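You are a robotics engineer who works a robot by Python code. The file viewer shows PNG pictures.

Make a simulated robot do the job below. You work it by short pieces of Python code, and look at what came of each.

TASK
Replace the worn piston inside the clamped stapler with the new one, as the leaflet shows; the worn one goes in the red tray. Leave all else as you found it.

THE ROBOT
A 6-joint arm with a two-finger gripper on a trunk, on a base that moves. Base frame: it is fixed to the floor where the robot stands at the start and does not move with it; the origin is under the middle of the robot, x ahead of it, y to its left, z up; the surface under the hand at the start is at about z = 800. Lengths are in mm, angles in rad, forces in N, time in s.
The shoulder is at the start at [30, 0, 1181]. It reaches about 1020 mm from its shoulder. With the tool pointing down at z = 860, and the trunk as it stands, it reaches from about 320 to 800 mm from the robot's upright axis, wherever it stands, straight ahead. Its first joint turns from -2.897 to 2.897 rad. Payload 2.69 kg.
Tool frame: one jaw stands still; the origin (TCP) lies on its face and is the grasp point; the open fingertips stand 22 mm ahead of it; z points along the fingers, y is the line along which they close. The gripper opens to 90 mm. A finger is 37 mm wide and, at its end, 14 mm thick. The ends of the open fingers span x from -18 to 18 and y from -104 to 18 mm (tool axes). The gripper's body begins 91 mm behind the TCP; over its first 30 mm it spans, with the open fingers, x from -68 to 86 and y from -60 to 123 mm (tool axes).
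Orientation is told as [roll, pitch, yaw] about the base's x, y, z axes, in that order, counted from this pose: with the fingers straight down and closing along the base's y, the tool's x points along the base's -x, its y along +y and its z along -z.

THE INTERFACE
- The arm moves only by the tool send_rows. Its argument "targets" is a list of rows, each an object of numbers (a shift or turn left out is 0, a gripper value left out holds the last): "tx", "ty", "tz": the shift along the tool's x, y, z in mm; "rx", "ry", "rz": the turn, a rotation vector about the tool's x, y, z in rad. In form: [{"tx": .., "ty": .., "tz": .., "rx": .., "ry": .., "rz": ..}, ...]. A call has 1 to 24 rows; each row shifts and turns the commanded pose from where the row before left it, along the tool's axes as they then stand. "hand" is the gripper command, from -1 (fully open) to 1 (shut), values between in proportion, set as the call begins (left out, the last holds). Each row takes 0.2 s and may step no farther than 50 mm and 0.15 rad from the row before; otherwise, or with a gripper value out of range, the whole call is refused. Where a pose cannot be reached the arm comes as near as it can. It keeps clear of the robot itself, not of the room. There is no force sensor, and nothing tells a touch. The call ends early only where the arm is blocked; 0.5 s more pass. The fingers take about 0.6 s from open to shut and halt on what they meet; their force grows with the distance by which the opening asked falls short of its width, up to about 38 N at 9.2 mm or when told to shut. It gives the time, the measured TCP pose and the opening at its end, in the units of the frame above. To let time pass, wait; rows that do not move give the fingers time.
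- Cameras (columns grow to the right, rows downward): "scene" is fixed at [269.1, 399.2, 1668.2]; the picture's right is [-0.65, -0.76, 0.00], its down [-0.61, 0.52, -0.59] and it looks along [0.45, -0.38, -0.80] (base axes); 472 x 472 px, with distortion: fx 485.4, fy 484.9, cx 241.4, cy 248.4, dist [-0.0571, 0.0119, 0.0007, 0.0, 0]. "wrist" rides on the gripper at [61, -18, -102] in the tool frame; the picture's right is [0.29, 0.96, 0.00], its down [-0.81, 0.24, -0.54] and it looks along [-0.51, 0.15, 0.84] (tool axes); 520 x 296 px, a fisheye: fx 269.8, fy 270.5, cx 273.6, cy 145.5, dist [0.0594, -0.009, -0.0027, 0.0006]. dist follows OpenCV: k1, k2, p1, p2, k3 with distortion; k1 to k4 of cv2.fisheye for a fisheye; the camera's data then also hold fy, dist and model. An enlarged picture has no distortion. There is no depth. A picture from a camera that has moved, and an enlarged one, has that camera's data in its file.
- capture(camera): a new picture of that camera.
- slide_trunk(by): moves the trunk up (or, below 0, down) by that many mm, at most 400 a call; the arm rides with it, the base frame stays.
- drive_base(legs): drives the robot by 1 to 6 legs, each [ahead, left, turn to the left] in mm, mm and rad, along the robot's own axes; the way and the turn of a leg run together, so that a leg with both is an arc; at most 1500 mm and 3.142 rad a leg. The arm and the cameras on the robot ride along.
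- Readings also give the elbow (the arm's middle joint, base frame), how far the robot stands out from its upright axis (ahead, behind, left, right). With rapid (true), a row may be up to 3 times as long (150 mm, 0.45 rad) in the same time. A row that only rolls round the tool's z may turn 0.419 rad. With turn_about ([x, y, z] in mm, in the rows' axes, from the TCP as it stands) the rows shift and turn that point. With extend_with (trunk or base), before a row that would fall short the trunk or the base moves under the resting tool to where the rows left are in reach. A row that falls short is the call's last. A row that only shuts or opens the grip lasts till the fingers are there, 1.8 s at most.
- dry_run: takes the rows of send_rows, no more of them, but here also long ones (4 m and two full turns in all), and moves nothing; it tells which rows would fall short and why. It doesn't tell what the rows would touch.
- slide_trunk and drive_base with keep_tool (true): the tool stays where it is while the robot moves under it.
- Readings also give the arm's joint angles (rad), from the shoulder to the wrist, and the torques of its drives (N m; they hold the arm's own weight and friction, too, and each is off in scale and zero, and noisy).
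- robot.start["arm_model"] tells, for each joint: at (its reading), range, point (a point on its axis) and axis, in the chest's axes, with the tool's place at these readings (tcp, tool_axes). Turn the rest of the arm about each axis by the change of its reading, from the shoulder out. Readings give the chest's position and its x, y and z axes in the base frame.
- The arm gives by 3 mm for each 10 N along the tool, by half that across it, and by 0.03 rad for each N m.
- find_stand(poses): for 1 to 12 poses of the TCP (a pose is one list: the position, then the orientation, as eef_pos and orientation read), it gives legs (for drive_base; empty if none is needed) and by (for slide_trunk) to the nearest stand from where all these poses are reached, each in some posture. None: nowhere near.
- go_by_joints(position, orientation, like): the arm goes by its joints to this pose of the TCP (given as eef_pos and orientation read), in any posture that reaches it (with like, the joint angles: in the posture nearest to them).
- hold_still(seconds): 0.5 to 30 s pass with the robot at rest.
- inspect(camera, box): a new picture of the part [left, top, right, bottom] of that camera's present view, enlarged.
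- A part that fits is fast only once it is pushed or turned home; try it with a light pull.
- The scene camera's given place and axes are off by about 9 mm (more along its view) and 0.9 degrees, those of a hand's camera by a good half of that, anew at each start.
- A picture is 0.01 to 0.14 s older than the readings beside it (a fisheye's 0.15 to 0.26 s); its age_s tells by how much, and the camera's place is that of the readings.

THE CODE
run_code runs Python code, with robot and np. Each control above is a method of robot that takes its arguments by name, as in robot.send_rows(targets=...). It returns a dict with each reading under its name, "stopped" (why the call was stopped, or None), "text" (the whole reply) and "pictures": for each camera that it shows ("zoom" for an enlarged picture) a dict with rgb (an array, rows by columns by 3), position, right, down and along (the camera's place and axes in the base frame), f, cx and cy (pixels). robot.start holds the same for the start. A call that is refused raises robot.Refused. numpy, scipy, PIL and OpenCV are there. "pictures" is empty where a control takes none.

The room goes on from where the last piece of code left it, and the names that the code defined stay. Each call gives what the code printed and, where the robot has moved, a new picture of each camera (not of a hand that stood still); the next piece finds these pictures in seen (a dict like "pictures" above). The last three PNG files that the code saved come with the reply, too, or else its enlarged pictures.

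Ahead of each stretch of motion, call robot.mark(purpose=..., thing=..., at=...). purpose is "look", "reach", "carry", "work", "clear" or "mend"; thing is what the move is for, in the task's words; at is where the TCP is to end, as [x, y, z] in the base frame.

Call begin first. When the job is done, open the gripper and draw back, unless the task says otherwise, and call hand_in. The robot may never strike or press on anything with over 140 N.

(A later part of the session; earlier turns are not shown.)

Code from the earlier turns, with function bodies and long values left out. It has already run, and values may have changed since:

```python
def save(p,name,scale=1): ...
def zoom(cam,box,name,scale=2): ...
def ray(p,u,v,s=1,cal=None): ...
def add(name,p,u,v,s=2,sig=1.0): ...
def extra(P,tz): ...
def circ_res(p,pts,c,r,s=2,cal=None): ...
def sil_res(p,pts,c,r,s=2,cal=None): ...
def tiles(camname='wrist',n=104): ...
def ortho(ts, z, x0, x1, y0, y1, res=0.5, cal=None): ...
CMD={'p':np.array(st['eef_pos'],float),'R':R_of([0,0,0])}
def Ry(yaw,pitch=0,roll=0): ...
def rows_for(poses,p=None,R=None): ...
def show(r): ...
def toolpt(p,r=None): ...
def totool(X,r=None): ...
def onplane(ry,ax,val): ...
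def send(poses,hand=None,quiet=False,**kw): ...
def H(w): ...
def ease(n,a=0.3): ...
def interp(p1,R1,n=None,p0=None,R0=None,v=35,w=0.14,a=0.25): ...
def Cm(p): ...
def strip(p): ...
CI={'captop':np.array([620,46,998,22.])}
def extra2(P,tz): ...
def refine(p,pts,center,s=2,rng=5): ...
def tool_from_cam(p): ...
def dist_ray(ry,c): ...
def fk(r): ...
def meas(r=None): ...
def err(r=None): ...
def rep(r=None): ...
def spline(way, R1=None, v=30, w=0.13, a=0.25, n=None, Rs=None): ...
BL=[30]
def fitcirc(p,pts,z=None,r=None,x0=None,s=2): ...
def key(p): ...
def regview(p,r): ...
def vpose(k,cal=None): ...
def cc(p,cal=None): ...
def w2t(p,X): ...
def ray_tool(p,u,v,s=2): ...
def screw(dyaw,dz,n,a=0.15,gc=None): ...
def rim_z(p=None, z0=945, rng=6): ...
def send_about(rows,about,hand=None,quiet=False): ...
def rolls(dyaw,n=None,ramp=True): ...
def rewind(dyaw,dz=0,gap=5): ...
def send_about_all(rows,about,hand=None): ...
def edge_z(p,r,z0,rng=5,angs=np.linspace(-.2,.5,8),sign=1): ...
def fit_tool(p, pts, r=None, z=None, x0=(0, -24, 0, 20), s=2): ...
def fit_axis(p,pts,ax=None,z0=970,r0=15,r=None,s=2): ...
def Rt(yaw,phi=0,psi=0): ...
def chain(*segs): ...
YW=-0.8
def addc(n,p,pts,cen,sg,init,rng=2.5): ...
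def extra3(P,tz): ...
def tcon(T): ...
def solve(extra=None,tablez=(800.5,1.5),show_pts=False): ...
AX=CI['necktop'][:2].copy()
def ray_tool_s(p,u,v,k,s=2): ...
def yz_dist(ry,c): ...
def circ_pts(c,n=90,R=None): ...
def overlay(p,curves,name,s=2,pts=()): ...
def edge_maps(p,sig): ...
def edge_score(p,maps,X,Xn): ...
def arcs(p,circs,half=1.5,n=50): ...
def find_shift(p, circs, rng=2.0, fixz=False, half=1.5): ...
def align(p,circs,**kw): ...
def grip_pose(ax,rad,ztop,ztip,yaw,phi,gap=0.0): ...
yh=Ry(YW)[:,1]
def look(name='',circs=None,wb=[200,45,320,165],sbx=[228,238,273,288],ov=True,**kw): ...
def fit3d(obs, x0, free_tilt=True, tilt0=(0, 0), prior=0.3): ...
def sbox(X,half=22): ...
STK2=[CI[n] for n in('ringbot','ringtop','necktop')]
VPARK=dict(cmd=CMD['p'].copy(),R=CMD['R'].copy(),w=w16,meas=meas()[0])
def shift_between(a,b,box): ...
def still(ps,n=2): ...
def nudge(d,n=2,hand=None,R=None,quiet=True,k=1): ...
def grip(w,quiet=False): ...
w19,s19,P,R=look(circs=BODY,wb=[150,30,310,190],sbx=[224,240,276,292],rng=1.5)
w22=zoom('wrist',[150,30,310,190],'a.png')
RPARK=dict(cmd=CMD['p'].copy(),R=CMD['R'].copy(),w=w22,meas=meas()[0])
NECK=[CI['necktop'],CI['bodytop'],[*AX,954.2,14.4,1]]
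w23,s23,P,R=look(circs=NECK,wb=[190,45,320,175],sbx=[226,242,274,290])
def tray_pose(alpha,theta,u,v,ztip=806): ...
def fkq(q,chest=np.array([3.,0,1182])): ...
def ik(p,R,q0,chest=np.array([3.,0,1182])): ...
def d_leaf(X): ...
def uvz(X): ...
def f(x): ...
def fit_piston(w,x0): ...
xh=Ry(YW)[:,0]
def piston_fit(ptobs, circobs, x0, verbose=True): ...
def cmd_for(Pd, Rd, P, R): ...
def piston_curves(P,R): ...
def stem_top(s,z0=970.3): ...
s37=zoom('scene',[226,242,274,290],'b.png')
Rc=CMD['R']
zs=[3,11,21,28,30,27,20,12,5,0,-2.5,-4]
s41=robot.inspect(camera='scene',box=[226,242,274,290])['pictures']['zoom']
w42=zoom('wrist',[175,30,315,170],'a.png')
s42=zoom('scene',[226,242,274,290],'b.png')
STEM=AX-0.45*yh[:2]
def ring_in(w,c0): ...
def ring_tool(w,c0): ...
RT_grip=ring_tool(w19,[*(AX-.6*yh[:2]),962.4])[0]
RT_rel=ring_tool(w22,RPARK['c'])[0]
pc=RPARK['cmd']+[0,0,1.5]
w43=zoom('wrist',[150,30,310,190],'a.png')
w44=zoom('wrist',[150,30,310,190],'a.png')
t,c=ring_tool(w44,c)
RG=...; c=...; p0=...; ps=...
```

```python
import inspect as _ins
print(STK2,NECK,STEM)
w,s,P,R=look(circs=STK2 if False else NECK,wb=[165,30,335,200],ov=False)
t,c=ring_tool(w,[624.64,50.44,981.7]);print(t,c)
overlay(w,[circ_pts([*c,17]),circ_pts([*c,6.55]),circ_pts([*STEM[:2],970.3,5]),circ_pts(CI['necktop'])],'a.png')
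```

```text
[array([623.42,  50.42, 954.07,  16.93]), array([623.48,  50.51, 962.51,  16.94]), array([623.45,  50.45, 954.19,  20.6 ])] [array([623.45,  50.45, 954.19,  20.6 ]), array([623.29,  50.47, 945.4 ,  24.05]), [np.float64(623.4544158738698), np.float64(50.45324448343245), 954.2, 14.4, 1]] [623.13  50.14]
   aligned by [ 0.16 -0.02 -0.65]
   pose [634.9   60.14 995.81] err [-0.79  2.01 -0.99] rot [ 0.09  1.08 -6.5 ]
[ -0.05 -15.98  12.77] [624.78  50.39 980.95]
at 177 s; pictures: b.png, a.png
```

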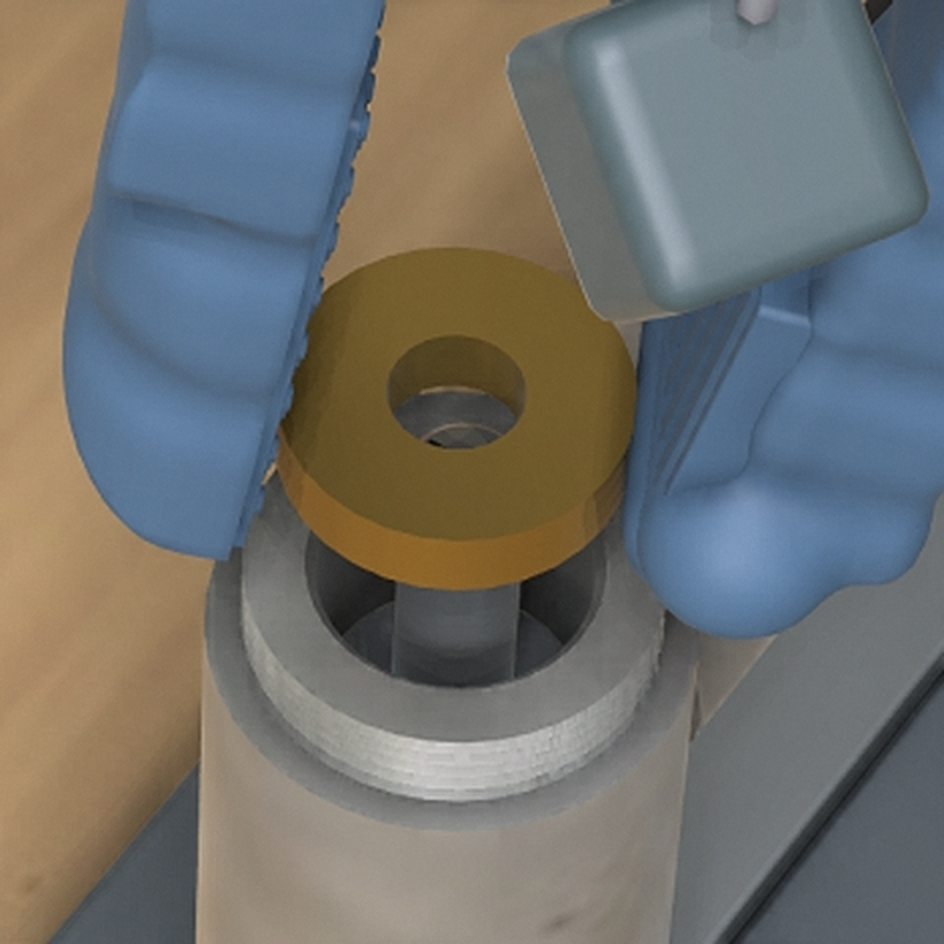

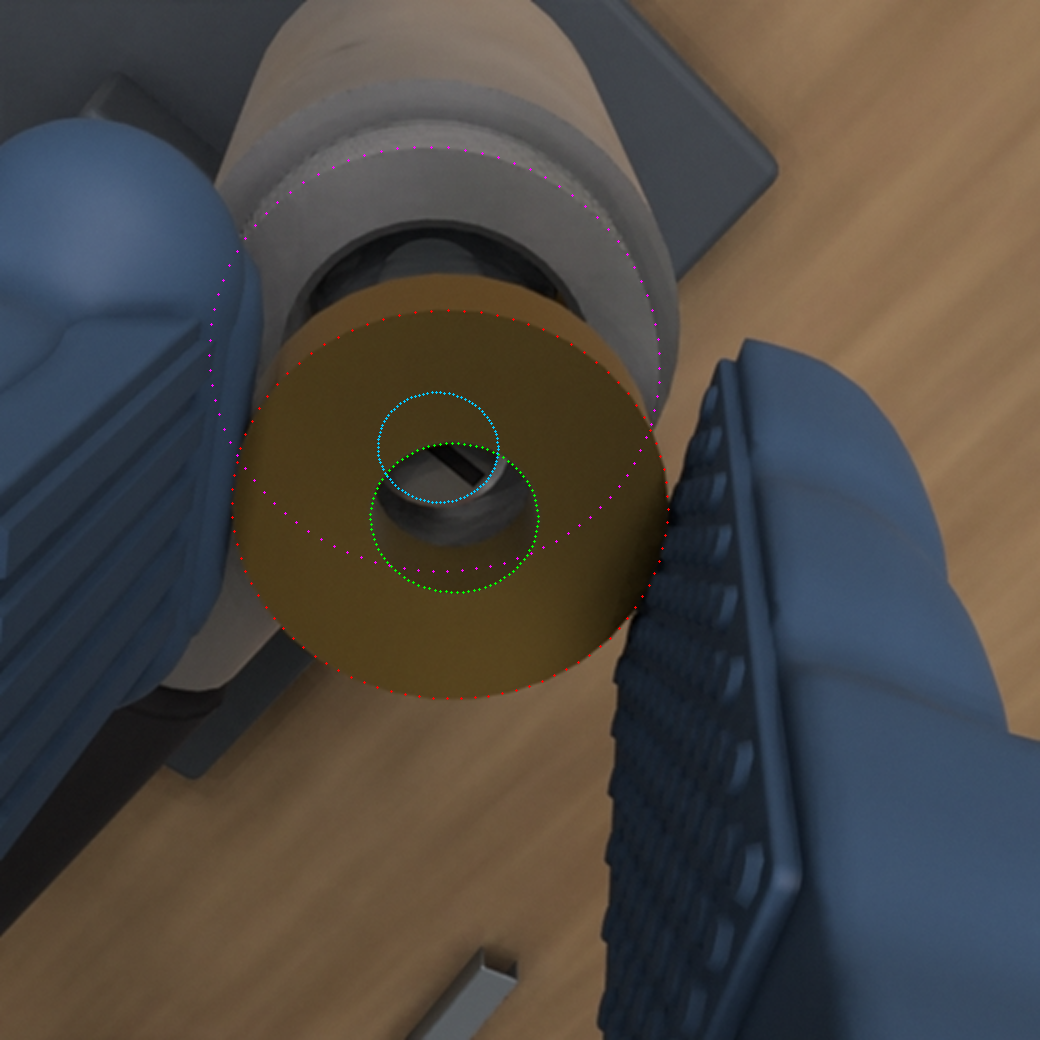

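```python
p0=CMD['p'].copy();R0=CMD['R']
ps=[(p0+[-0.9,-0.12,-0.5],R0),(p0+[-1.45,-0.2,-1.5],R0),(p0+[-1.45,-0.2,-3],R0),(p0+[-1.45,-0.2,-5],R0),(p0+[-1.45,-0.2,-7],R0),(p0+[-1.45,-0.2,-9],R0)]
r=send(still(ps,2))
w,s,P,R=look(circs=NECK[:2],wb=[165,30,335,200],ov=False)
t,c=ring_tool(w,P+R@np.array([-0.04,-15.93,12.65]));print(t,c)
overlay(w,[circ_pts([*c,17]),circ_pts([*c,6.55]),circ_pts([*STEM[:2],970.3,5]),circ_pts(CI['necktop'])],'a.png')
```

```text
t 178.2 pos [631.7, 60.9, 988.7] ori [0.14, 0.002, -0.806] w 32.5 stopped None
   cmd [634.24  57.93 987.79] err [-2.54  2.97  0.91] roterr [ 1.4  1.4 -6. ] q [-0.063, 0.686, 0.0, 1.693, 0.148, 0.658, 0.757] tq [1.41, -26.33, -0.23, -9.18, 0.02, -0.01, 0.07]
   aligned by [ 0.21 -0.24 -0.64]
   pose [631.63  60.49 988.  ] err [-2.61  2.56  0.21] rot [ 0.69  0.44 -6.57]
[ -0.08 -15.98  12.87] [621.55  50.73 973.02]
at 178 s; pictures: scene, wrist, b.png, a.png
```

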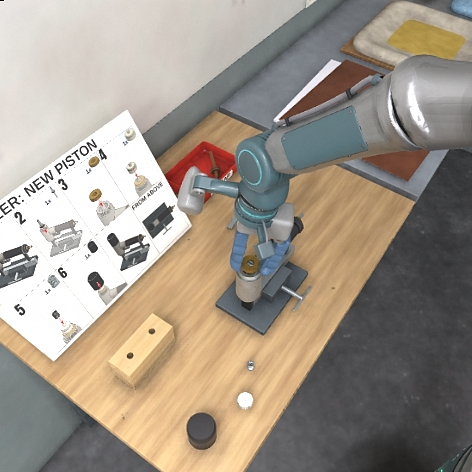

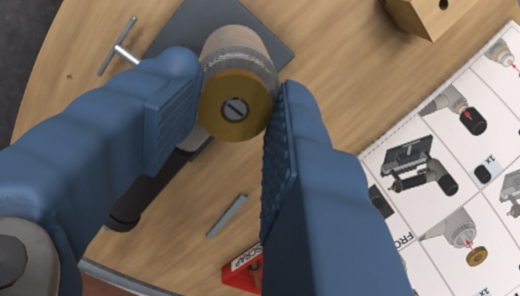

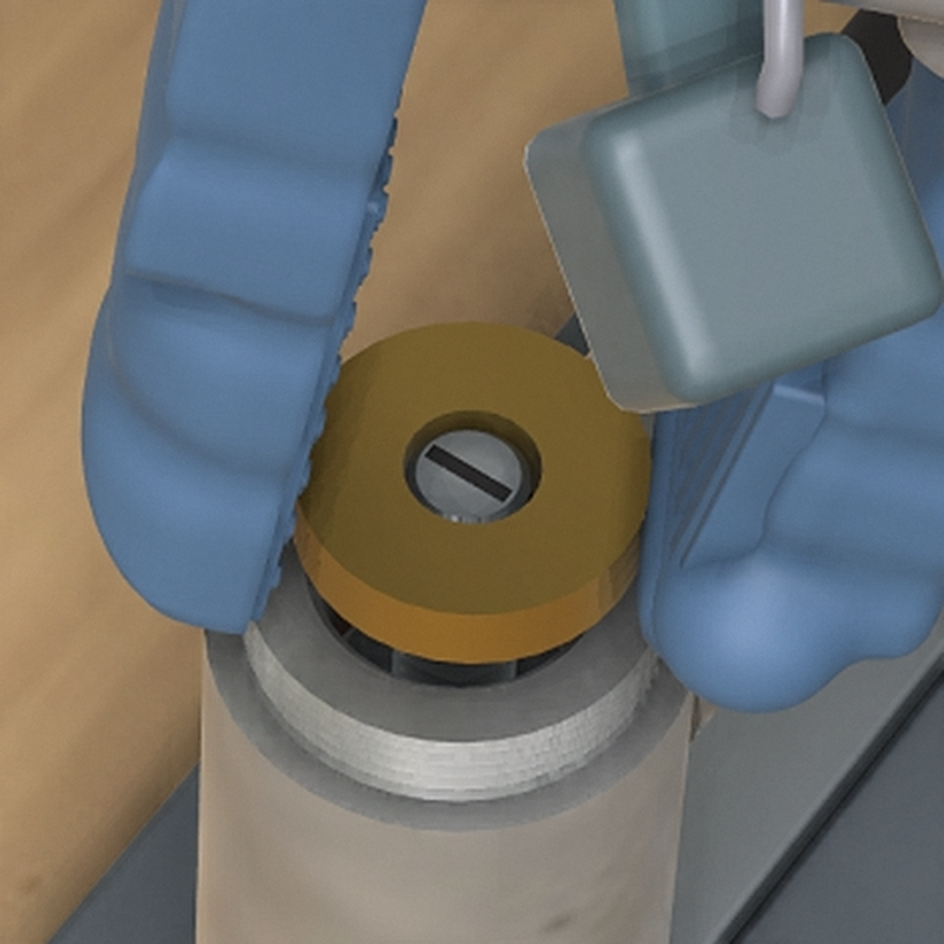

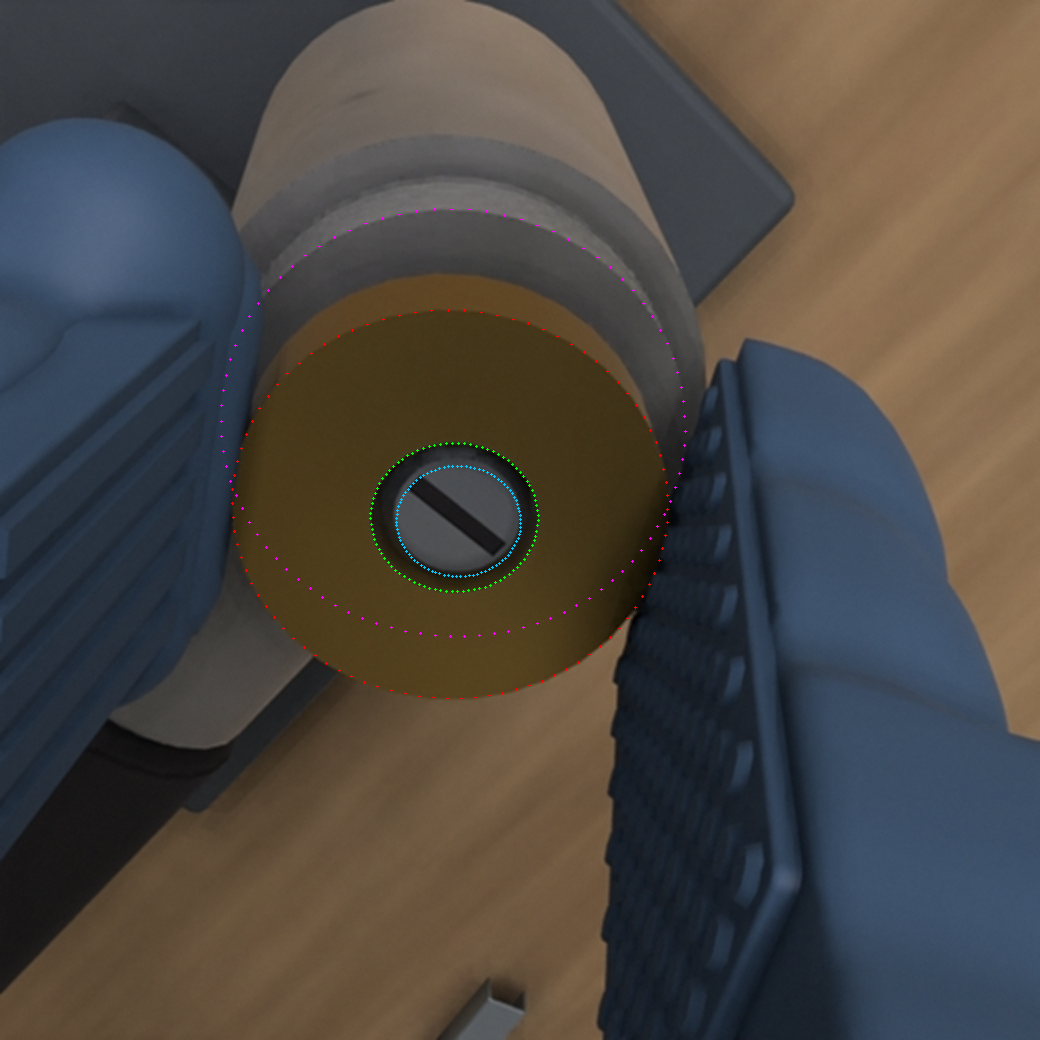

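```python
p0=CMD['p'].copy();R0=CMD['R']
ps=[(p0+[0.7,-0.1,-1.5],R0),(p0+[1.3,-0.2,-4],R0),(p0+[1.5,-0.25,-6.5],R0),(p0+[1.5,-0.25,-8.8],R0),(p0+[1.5,-0.25,-10.2],R0),(p0+[1.5,-0.25,-10.9],R0)]
r=send(still(ps,2))
w,s,P,R=look(circs=NECK[:2],wb=[165,30,335,200],ov=False)
t,c=ring_tool(w,P+R@np.array([-0.04,-15.93,12.65]));print(t,c)
overlay(w,[circ_pts([*c,17]),circ_pts([*c,6.55]),circ_pts([*STEM[:2],970.3,5]),circ_pts(CI['necktop'])],'a.png')
overlay(s,[circ_pts(CI['ringtop'],40),circ_pts(CI['ringbot'],40),circ_pts([*STEM[:2],970.3,5],20)],'b.png')
```

```text
t 180.1 pos [634.2, 58.1, 979.1] ori [0.14, 0.002, -0.806] w 32.5 stopped None
   cmd [635.74  57.68 976.89] err [-1.54  0.42  2.21] roterr [ 1.4  1.4 -6. ] q [-0.061, 0.707, 0.0, 1.686, 0.152, 0.644, 0.75] tq [1.79, -25.7, 0.01, -9.41, 0.13, -0.04, 0.01]
   aligned by [-0.73  1.61  0.14]
   pose [633.51  60.06 979.13] err [-2.23  2.38  2.23] rot [ 0.55  1.39 -5.97]
[ -0.04 -15.99  12.83] [623.39  50.32 964.2 ]
at 180 s; pictures: scene, wrist, a.png, b.png
```

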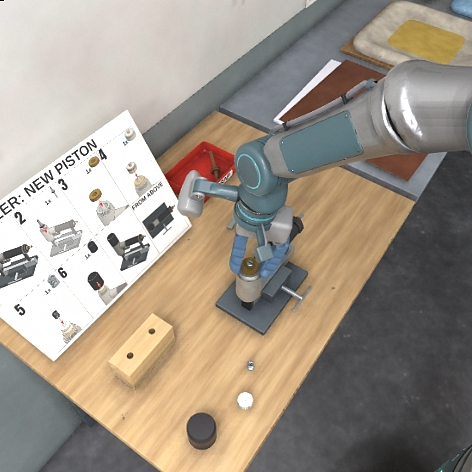

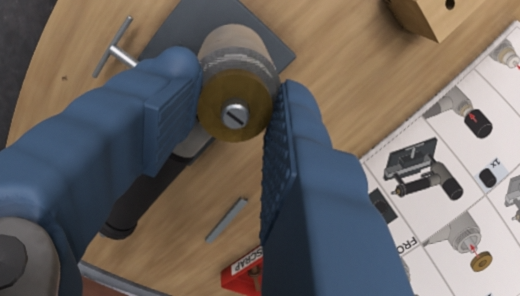

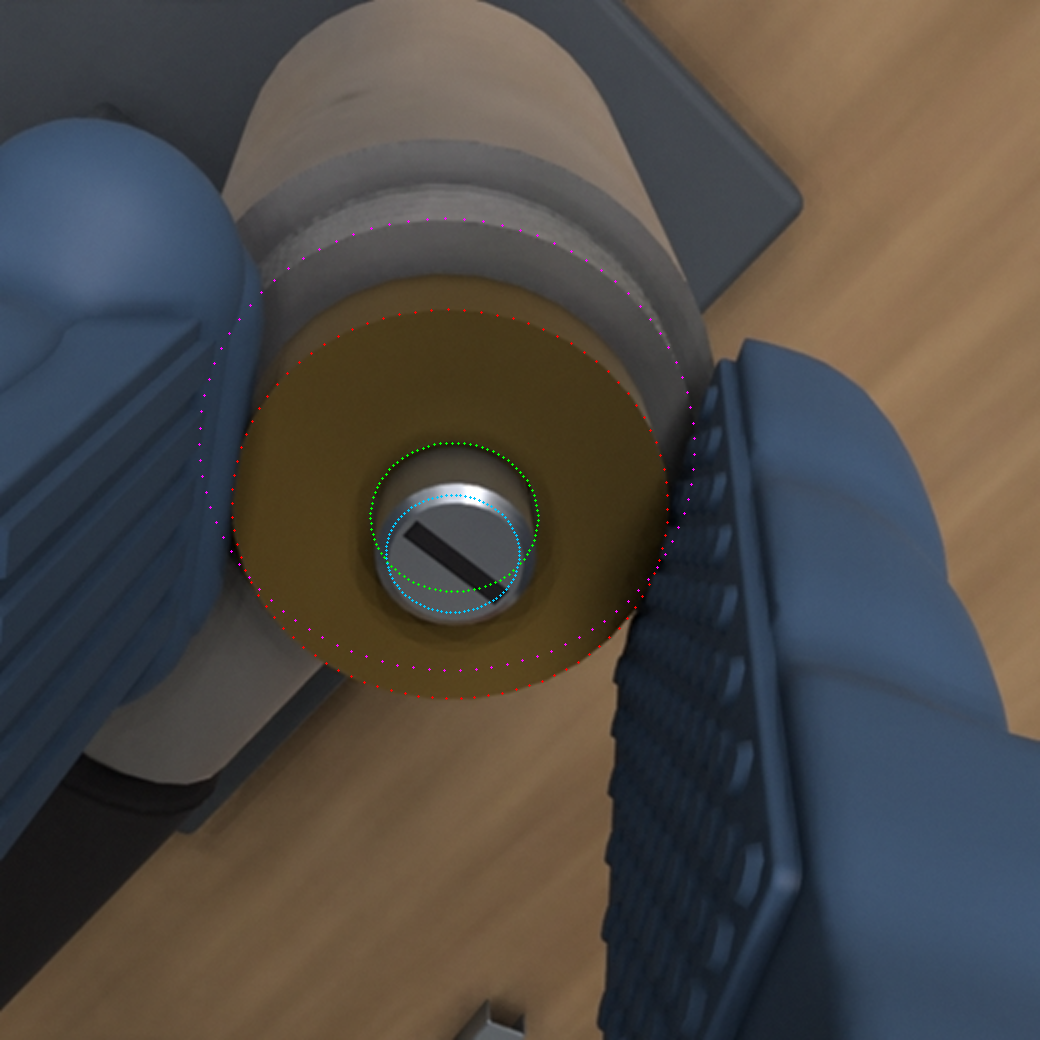

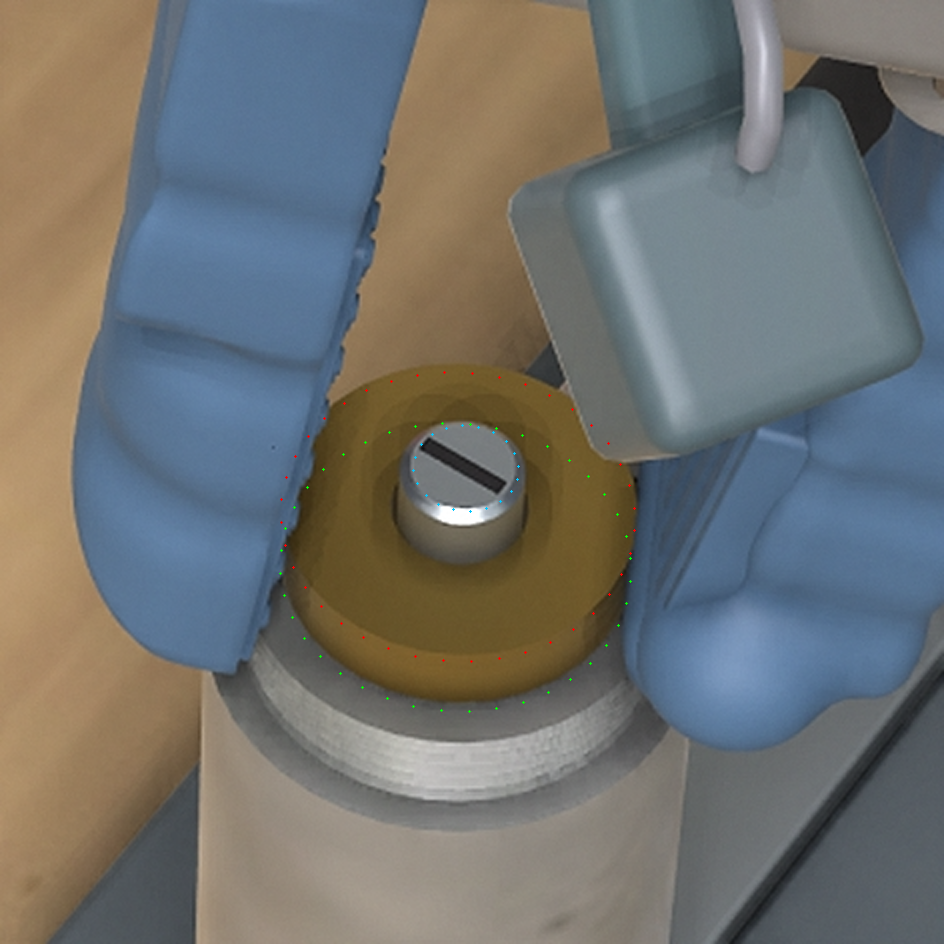

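```python
r=nudge([0,0,-2.4],2,k=2,quiet=False)
w,s,P,R=look(circs=NECK[:2],wb=[165,30,335,200],ov=False)
t,c=ring_tool(w,P+R@np.array([-0.04,-15.93,12.65]));print(t,c)
overlay(w,[circ_pts([*c,17]),circ_pts([*c,6.55]),circ_pts([*STEM[:2],970.3,5]),circ_pts(CI['necktop'])],'a.png')
overlay(s,[circ_pts(CI['ringtop'],40),circ_pts(CI['ringbot'],40),circ_pts([*STEM[:2],970.3,5],20)],'b.png')
```

```text
t 181.0 pos [634.1, 58.0, 978.9] ori [0.14, 0.002, -0.806] w 32.5 stopped None
   cmd [635.74  57.68 974.49] err [-1.64  0.32  4.41] roterr [ 1.4  1.4 -6. ] q [-0.061, 0.71, 0.0, 1.684, 0.152, 0.644, 0.75] tq [2.26, -22.41, -0.02, -8.42, -0.3, -0.34, 0.08]
   aligned by [-0.44  1.1  -0.07]
   pose [633.76  59.46 978.72] err [-1.97  1.78  4.22] rot [ 0.63  1.29 -6.17]
[ -0.08 -15.99  12.82] [623.66  49.69 963.8 ]
at 181 s; pictures: scene, wrist, a.png, b.png
```

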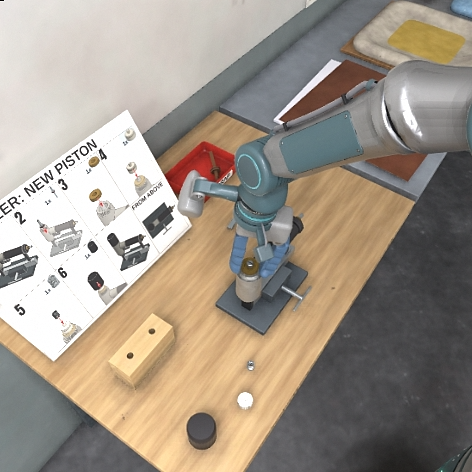

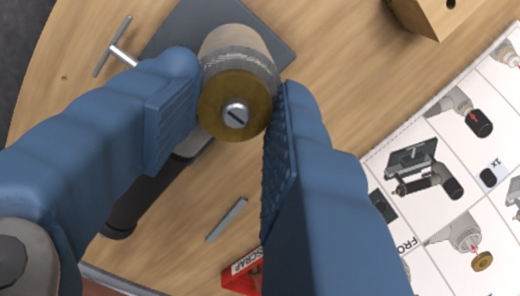

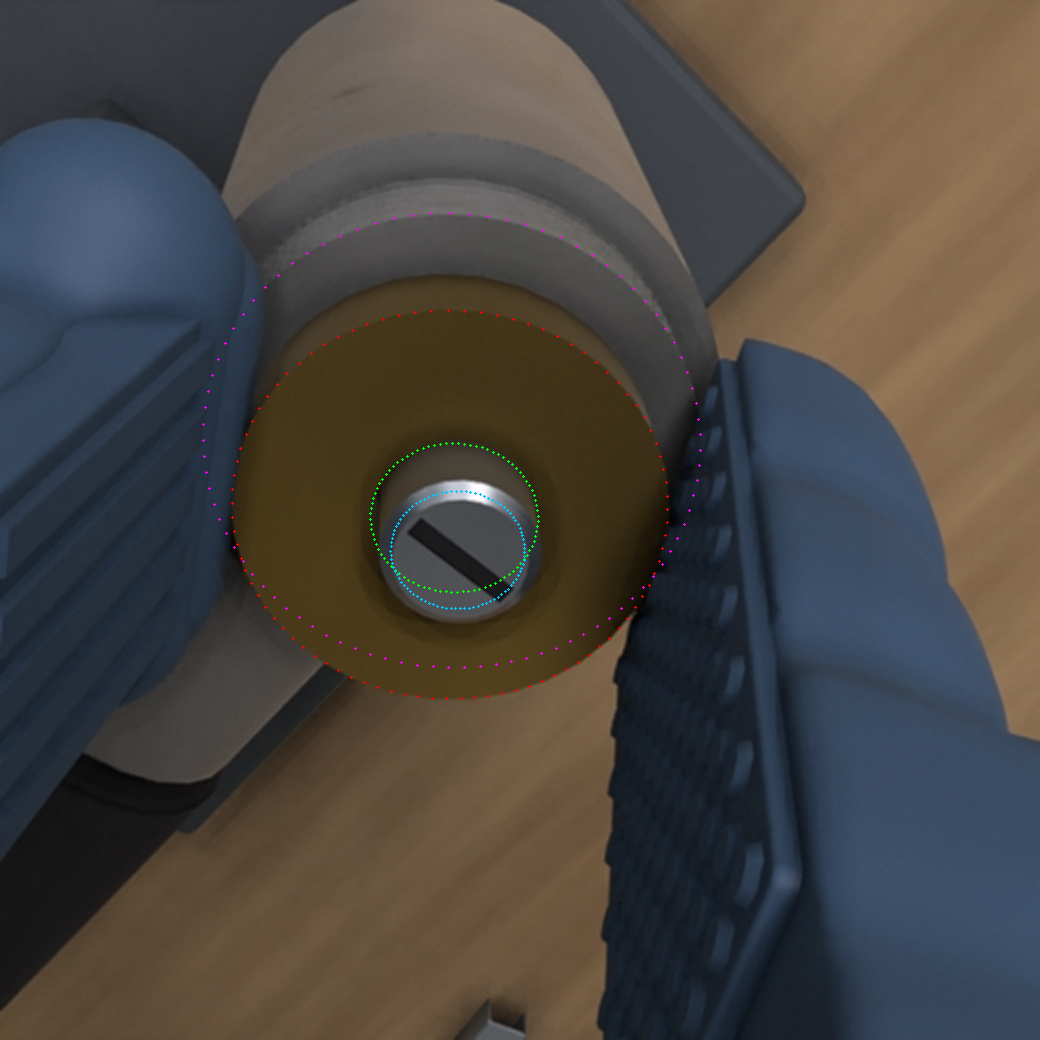

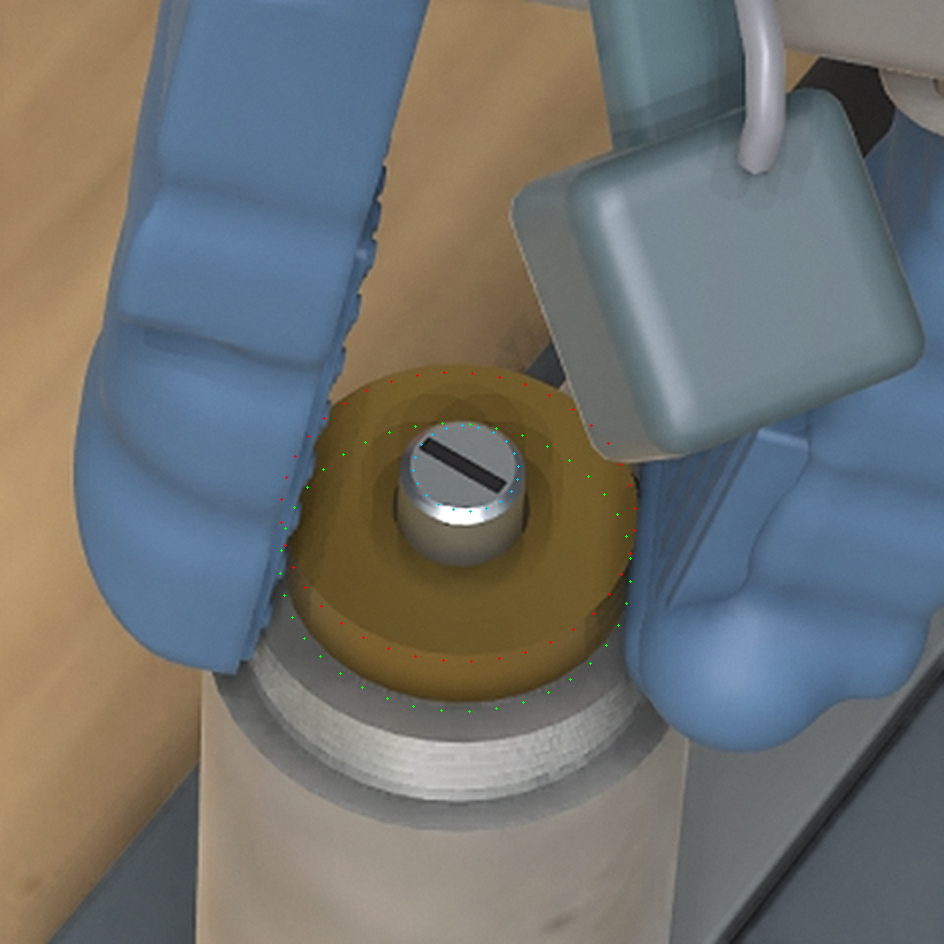

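```python
p0=CMD['p'].copy();R0=CMD['R']
robot.mark(purpose='clear',thing='ring',at=[float(x) for x in p0+yh*3+[0,0,30]])
ps=[(p0+[0,0,1.5],R0),(p0+[0,0,3],R0),(p0+yh*1.5+[0,0,4],R0),(p0+yh*3+[0,0,6],R0),(p0+yh*3+[0,0,13],R0),(p0+yh*3+[0,0,23],R0),(p0+yh*3+[0,0,30],R0)]
r=send(still(ps,2),hand=H(45))
w,s,P,R=look(circs=NECK[:2],wb=[165,30,335,200],ov=False)
t,c=ring_tool(w,[623.4,50.4,962.5]);print(t,c)
overlay(w,[circ_pts([*c,17]),circ_pts([*c,6.55]),circ_pts([*STEM[:2],970.3,5]),circ_pts(CI['necktop'])],'a.png')
overlay(s,[circ_pts(CI['ringtop'],40),circ_pts(CI['ringbot'],40),circ_pts([*STEM[:2],970.3,5],20)],'b.png')
```

```text
t 182.9 pos [636.0, 61.0, 1006.2] ori [0.138, 0.002, -0.806] w 44.9 stopped None
   cmd [ 637.89   59.77 1004.49] err [-1.89  1.23  1.71] roterr [ 0.   2.8 -6. ] q [-0.063, 0.667, 0.0, 1.672, 0.141, 0.7, 0.768] tq [1.05, -24.72, -0.08, -9.71, -0.01, -0.05, 0.12]
   aligned by [-0.13 -0.1  -1.35]
   pose [ 635.6    60.34 1005.16] err [-2.29  0.57  0.67] rot [-0.1   2.5  -6.95]
[  0.28 -21.88  39.84] [623.67  49.39 962.69]
at 183 s; pictures: scene, wrist, a.png, b.png
```

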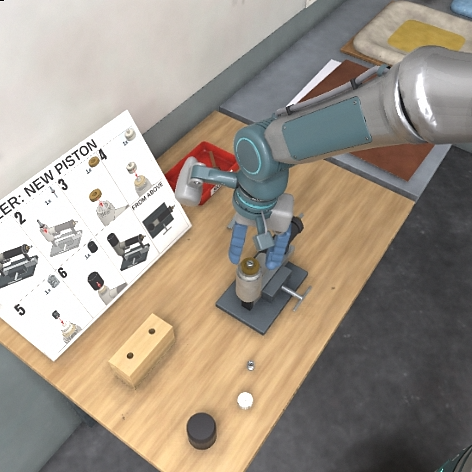

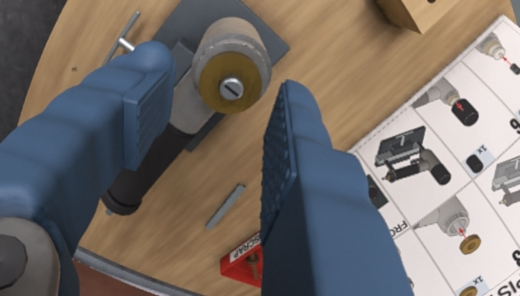

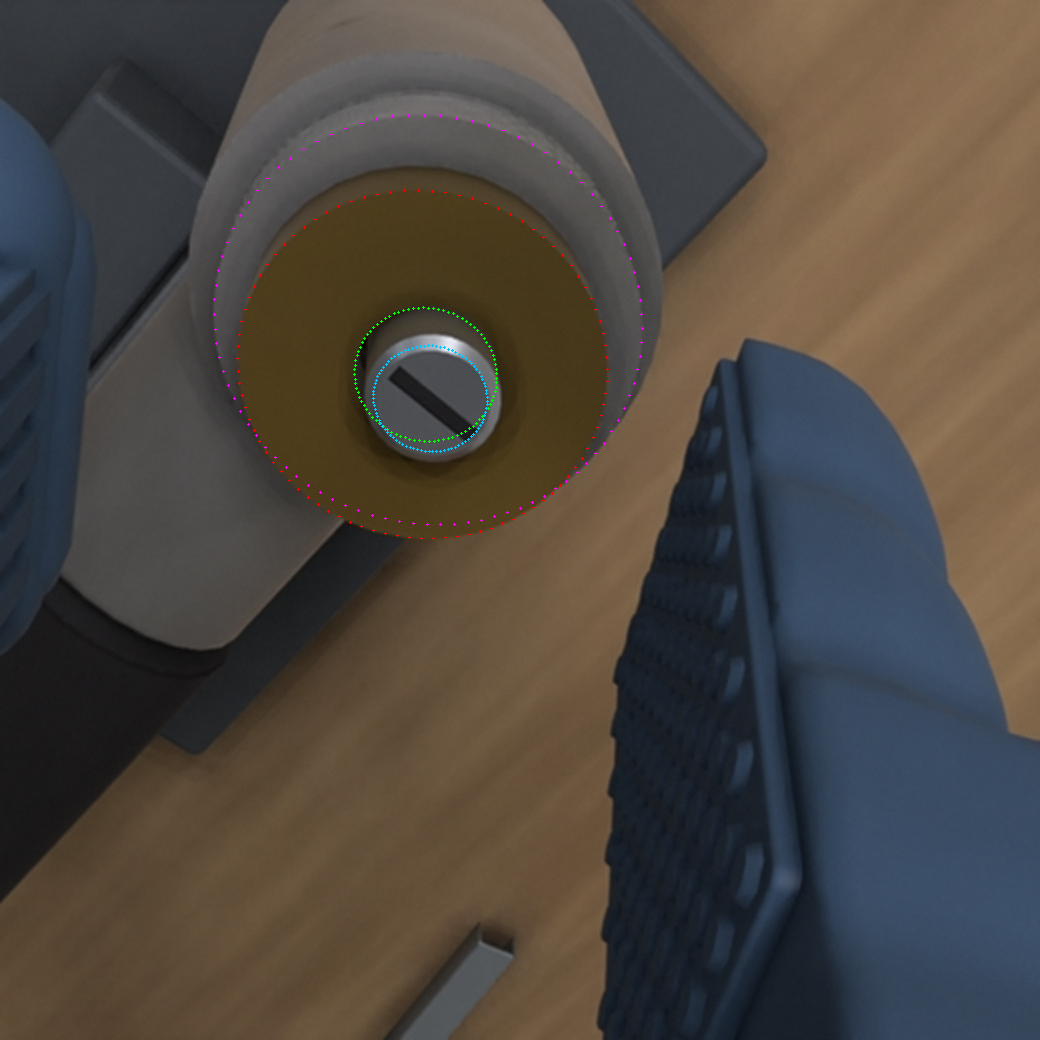

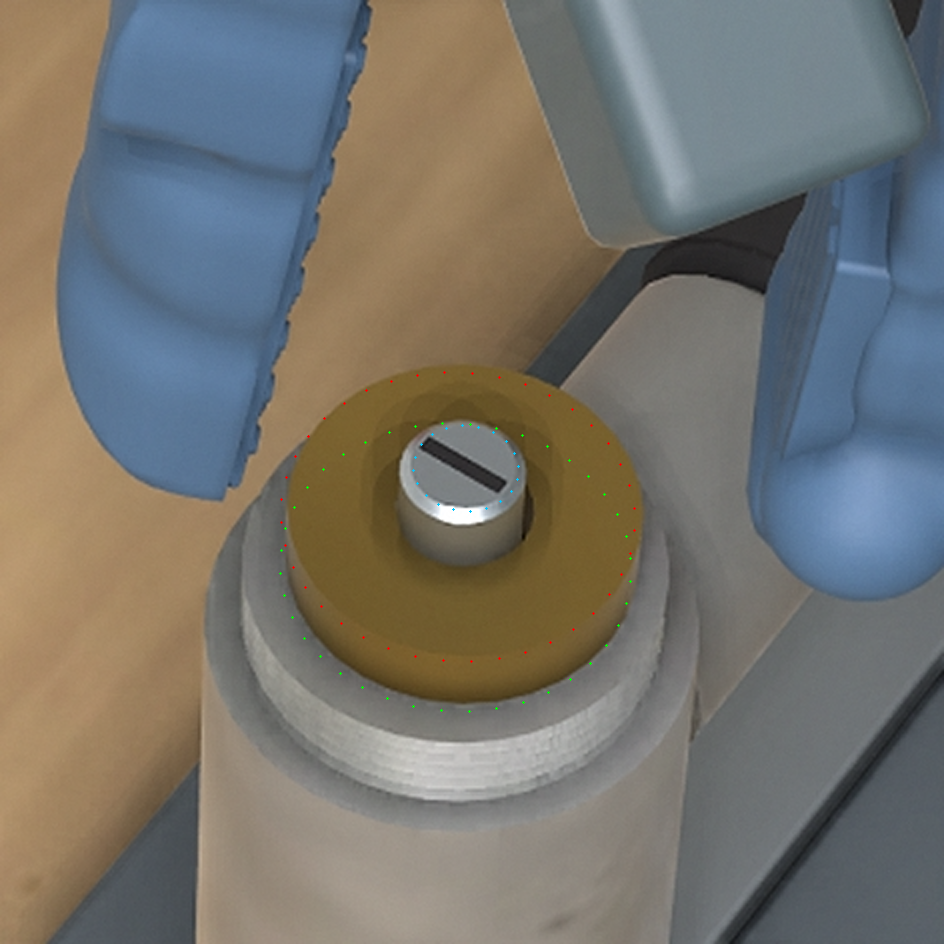

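```python
tgt=VPARK['cmd']+yh*3+[0,0,24]
robot.mark(purpose='reach',thing='white valve',at=[float(x) for x in VPARK['cmd']])
BL[0]=45
ps=spline([CMD['p']+[-75,62,6],tgt+[0,0,75],tgt],R1=VPARK['R'],v=40)
print(len(ps),[np.round(p[0]).tolist() for p in ps])
print(robot.dry_run(targets=rows_for(ps))['text'])
r=send(still(ps,2),hand=H(41))
vc=[479.01,177.18]
VC=[[*vc,814.8,12.96,1],[*vc,800.7,14.0]]
w,s,P,R=look(circs=VC,wb=[165,30,335,200],sbx=sbox([*vc,815],24),rng=3)
print('valve in level tool axes',(np.r_[vc,0]-P)@xh,(np.r_[vc,0]-P)@yh)
```

```text
10 [[632.0, 65.0, 1005.0], [614.0, 79.0, 1006.0], [585.0, 104.0, 1008.0], [557.0, 128.0, 997.0], [534.0, 148.0, 974.0], [512.0, 167.0, 948.0], [496.0, 181.0, 917.0], [492.0, 185.0, 879.0], [492.0, 185.0, 856.0], [492.0, 185.0, 848.0]]
every row is in reach
t 185.4 pos [489.9, 186.6, 848.1] ori [0.089, 0.0, -0.807] w 40.8 stopped None
   cmd [492.24 185.03 848.05] err [-2.34  1.57  0.05] roterr [-0.7  0.7 -7. ] q [-0.368, 0.812, 0.0, 2.018, 0.157, 0.229, 1.025] tq [1.49, -24.2, -0.1, -5.23, -0.03, -0.1, 0.08]
   aligned by [ 0.76 -0.63 -0.83]
   pose [490.93 186.44 847.34] err [-1.3   1.42 -0.71] rot [-0.33  2.45 -8.57]
valve in level tool axes 1.6599431117942876 -15.006183244966087
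at 185 s; pictures: scene, wrist, a.png, b.png
```

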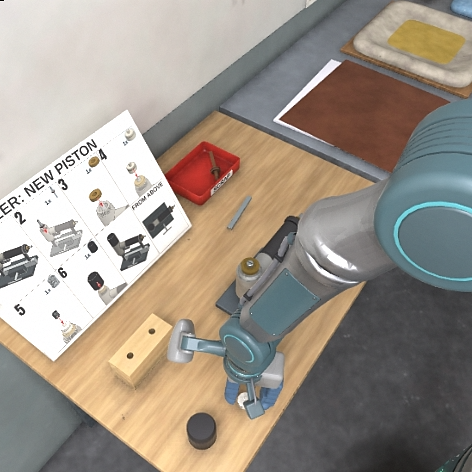

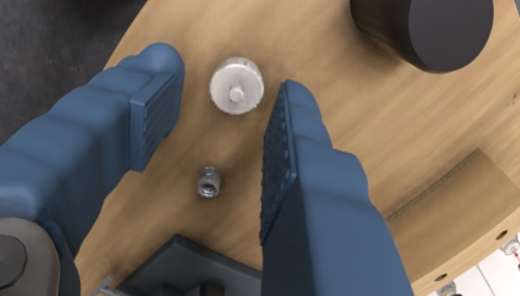

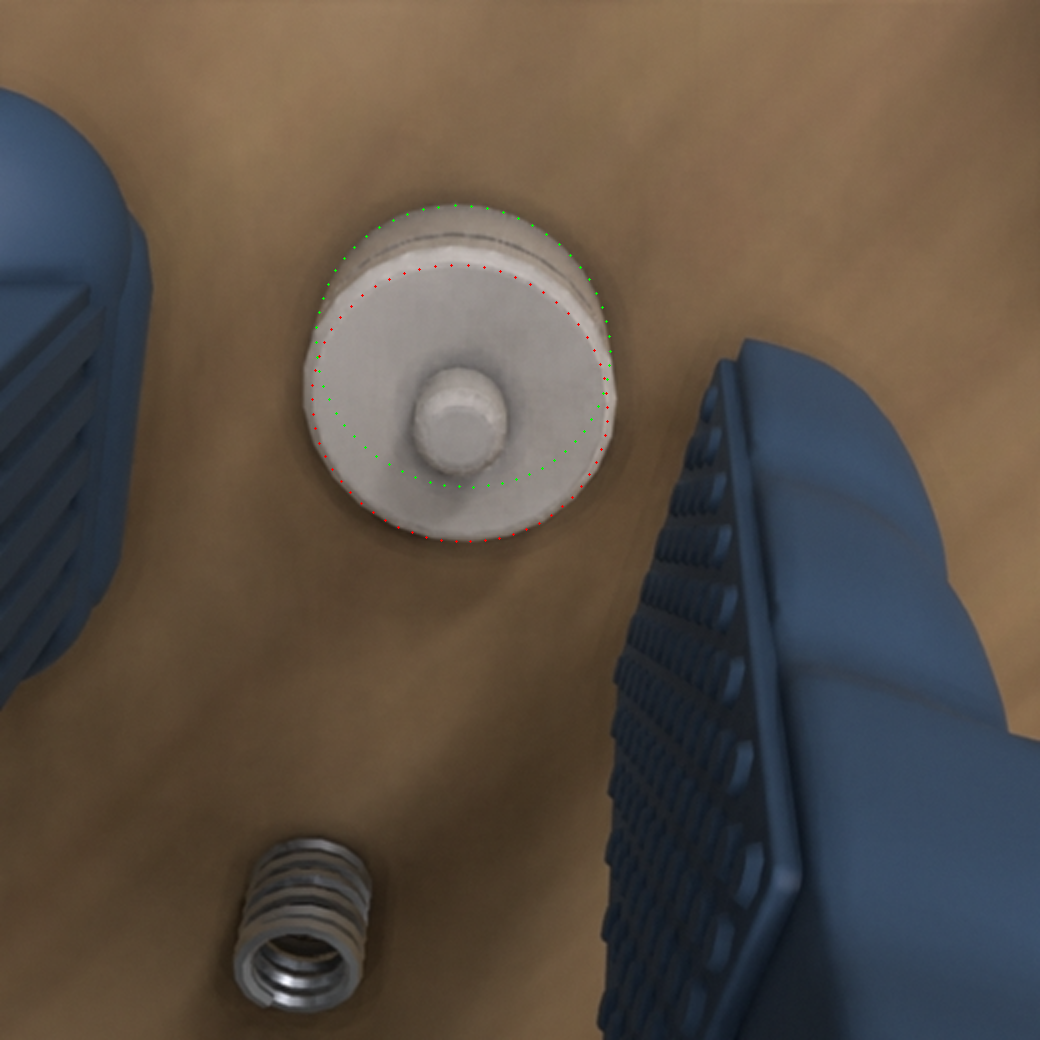

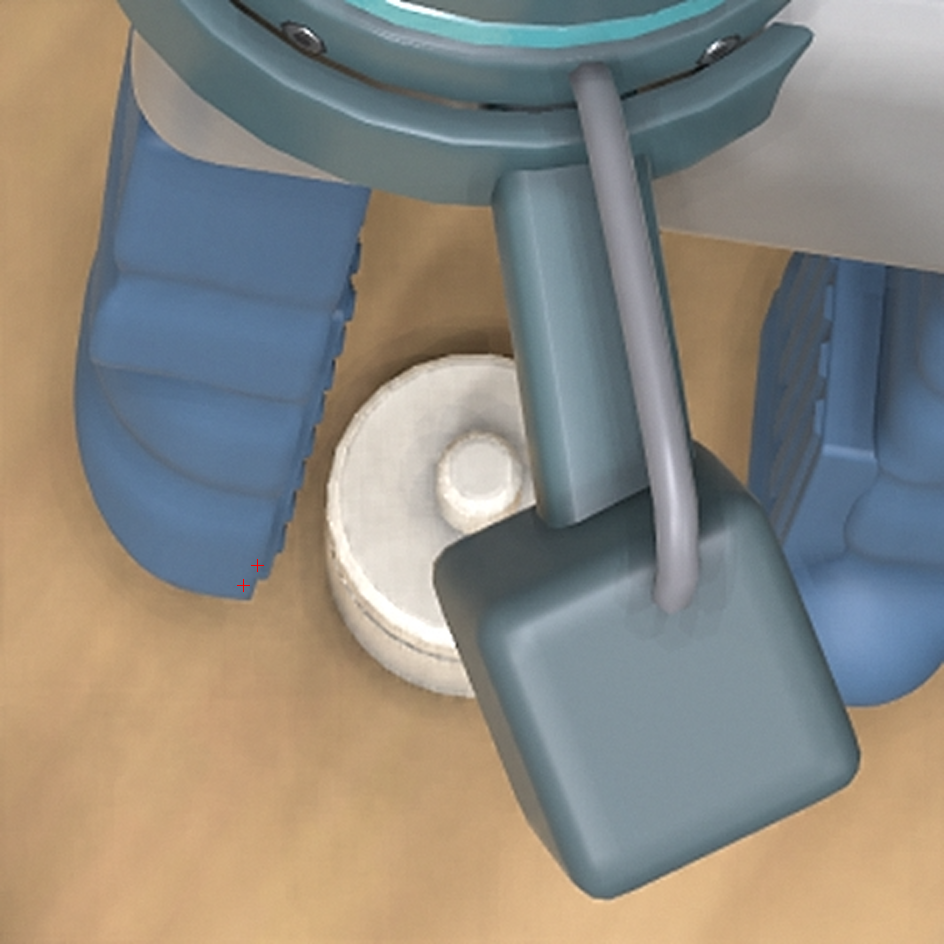

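```python
p0=CMD['p'].copy();R0=CMD['R']
d=xh*1.1
ps=[(p0+d*.5+[0,0,-4],R0),(p0+d+[0,0,-12],R0),(p0+d-yh*.4+[0,0,-19],R0),(p0+d-yh*1.3+[0,0,-22.8],R0)]
r=send(still(ps,2))
VC=[[*vc,814.8,12.96],[*vc,813.8,14.0,1],[*vc,800.7,14.0]]
w,s,P,R=look(circs=VC,wb=[165,40,305,180],sbx=sbox([*vc,815],24),rng=3)
print('valve in level tool axes',(np.r_[vc,0]-P)@xh,(np.r_[vc,0]-P)@yh)
save(VPARK['w'],'c.png',2)
```

```text
t 186.7 pos [489.4, 186.9, 826.1] ori [0.089, 0.0, -0.807] w 40.8 stopped None
   cmd [490.54 184.91 825.25] err [-1.14  1.99  0.85] roterr [-0.7  0.7 -7. ] q [-0.37, 0.86, 0.0, 2.009, 0.187, 0.19, 0.997] tq [1.53, -24.55, -0.14, -5.03, -0.03, -0.07, 0.09]
   aligned by [-0.08 -0.54  0.81]
   pose [489.03 187.15 827.4 ] err [-1.51  2.24  2.15] rot [-0.3   1.04 -8.21]
valve in level tool axes -0.1704000231969051 -14.134119467946858
at 187 s; pictures: scene, wrist, a.png, b.png, c.png
```

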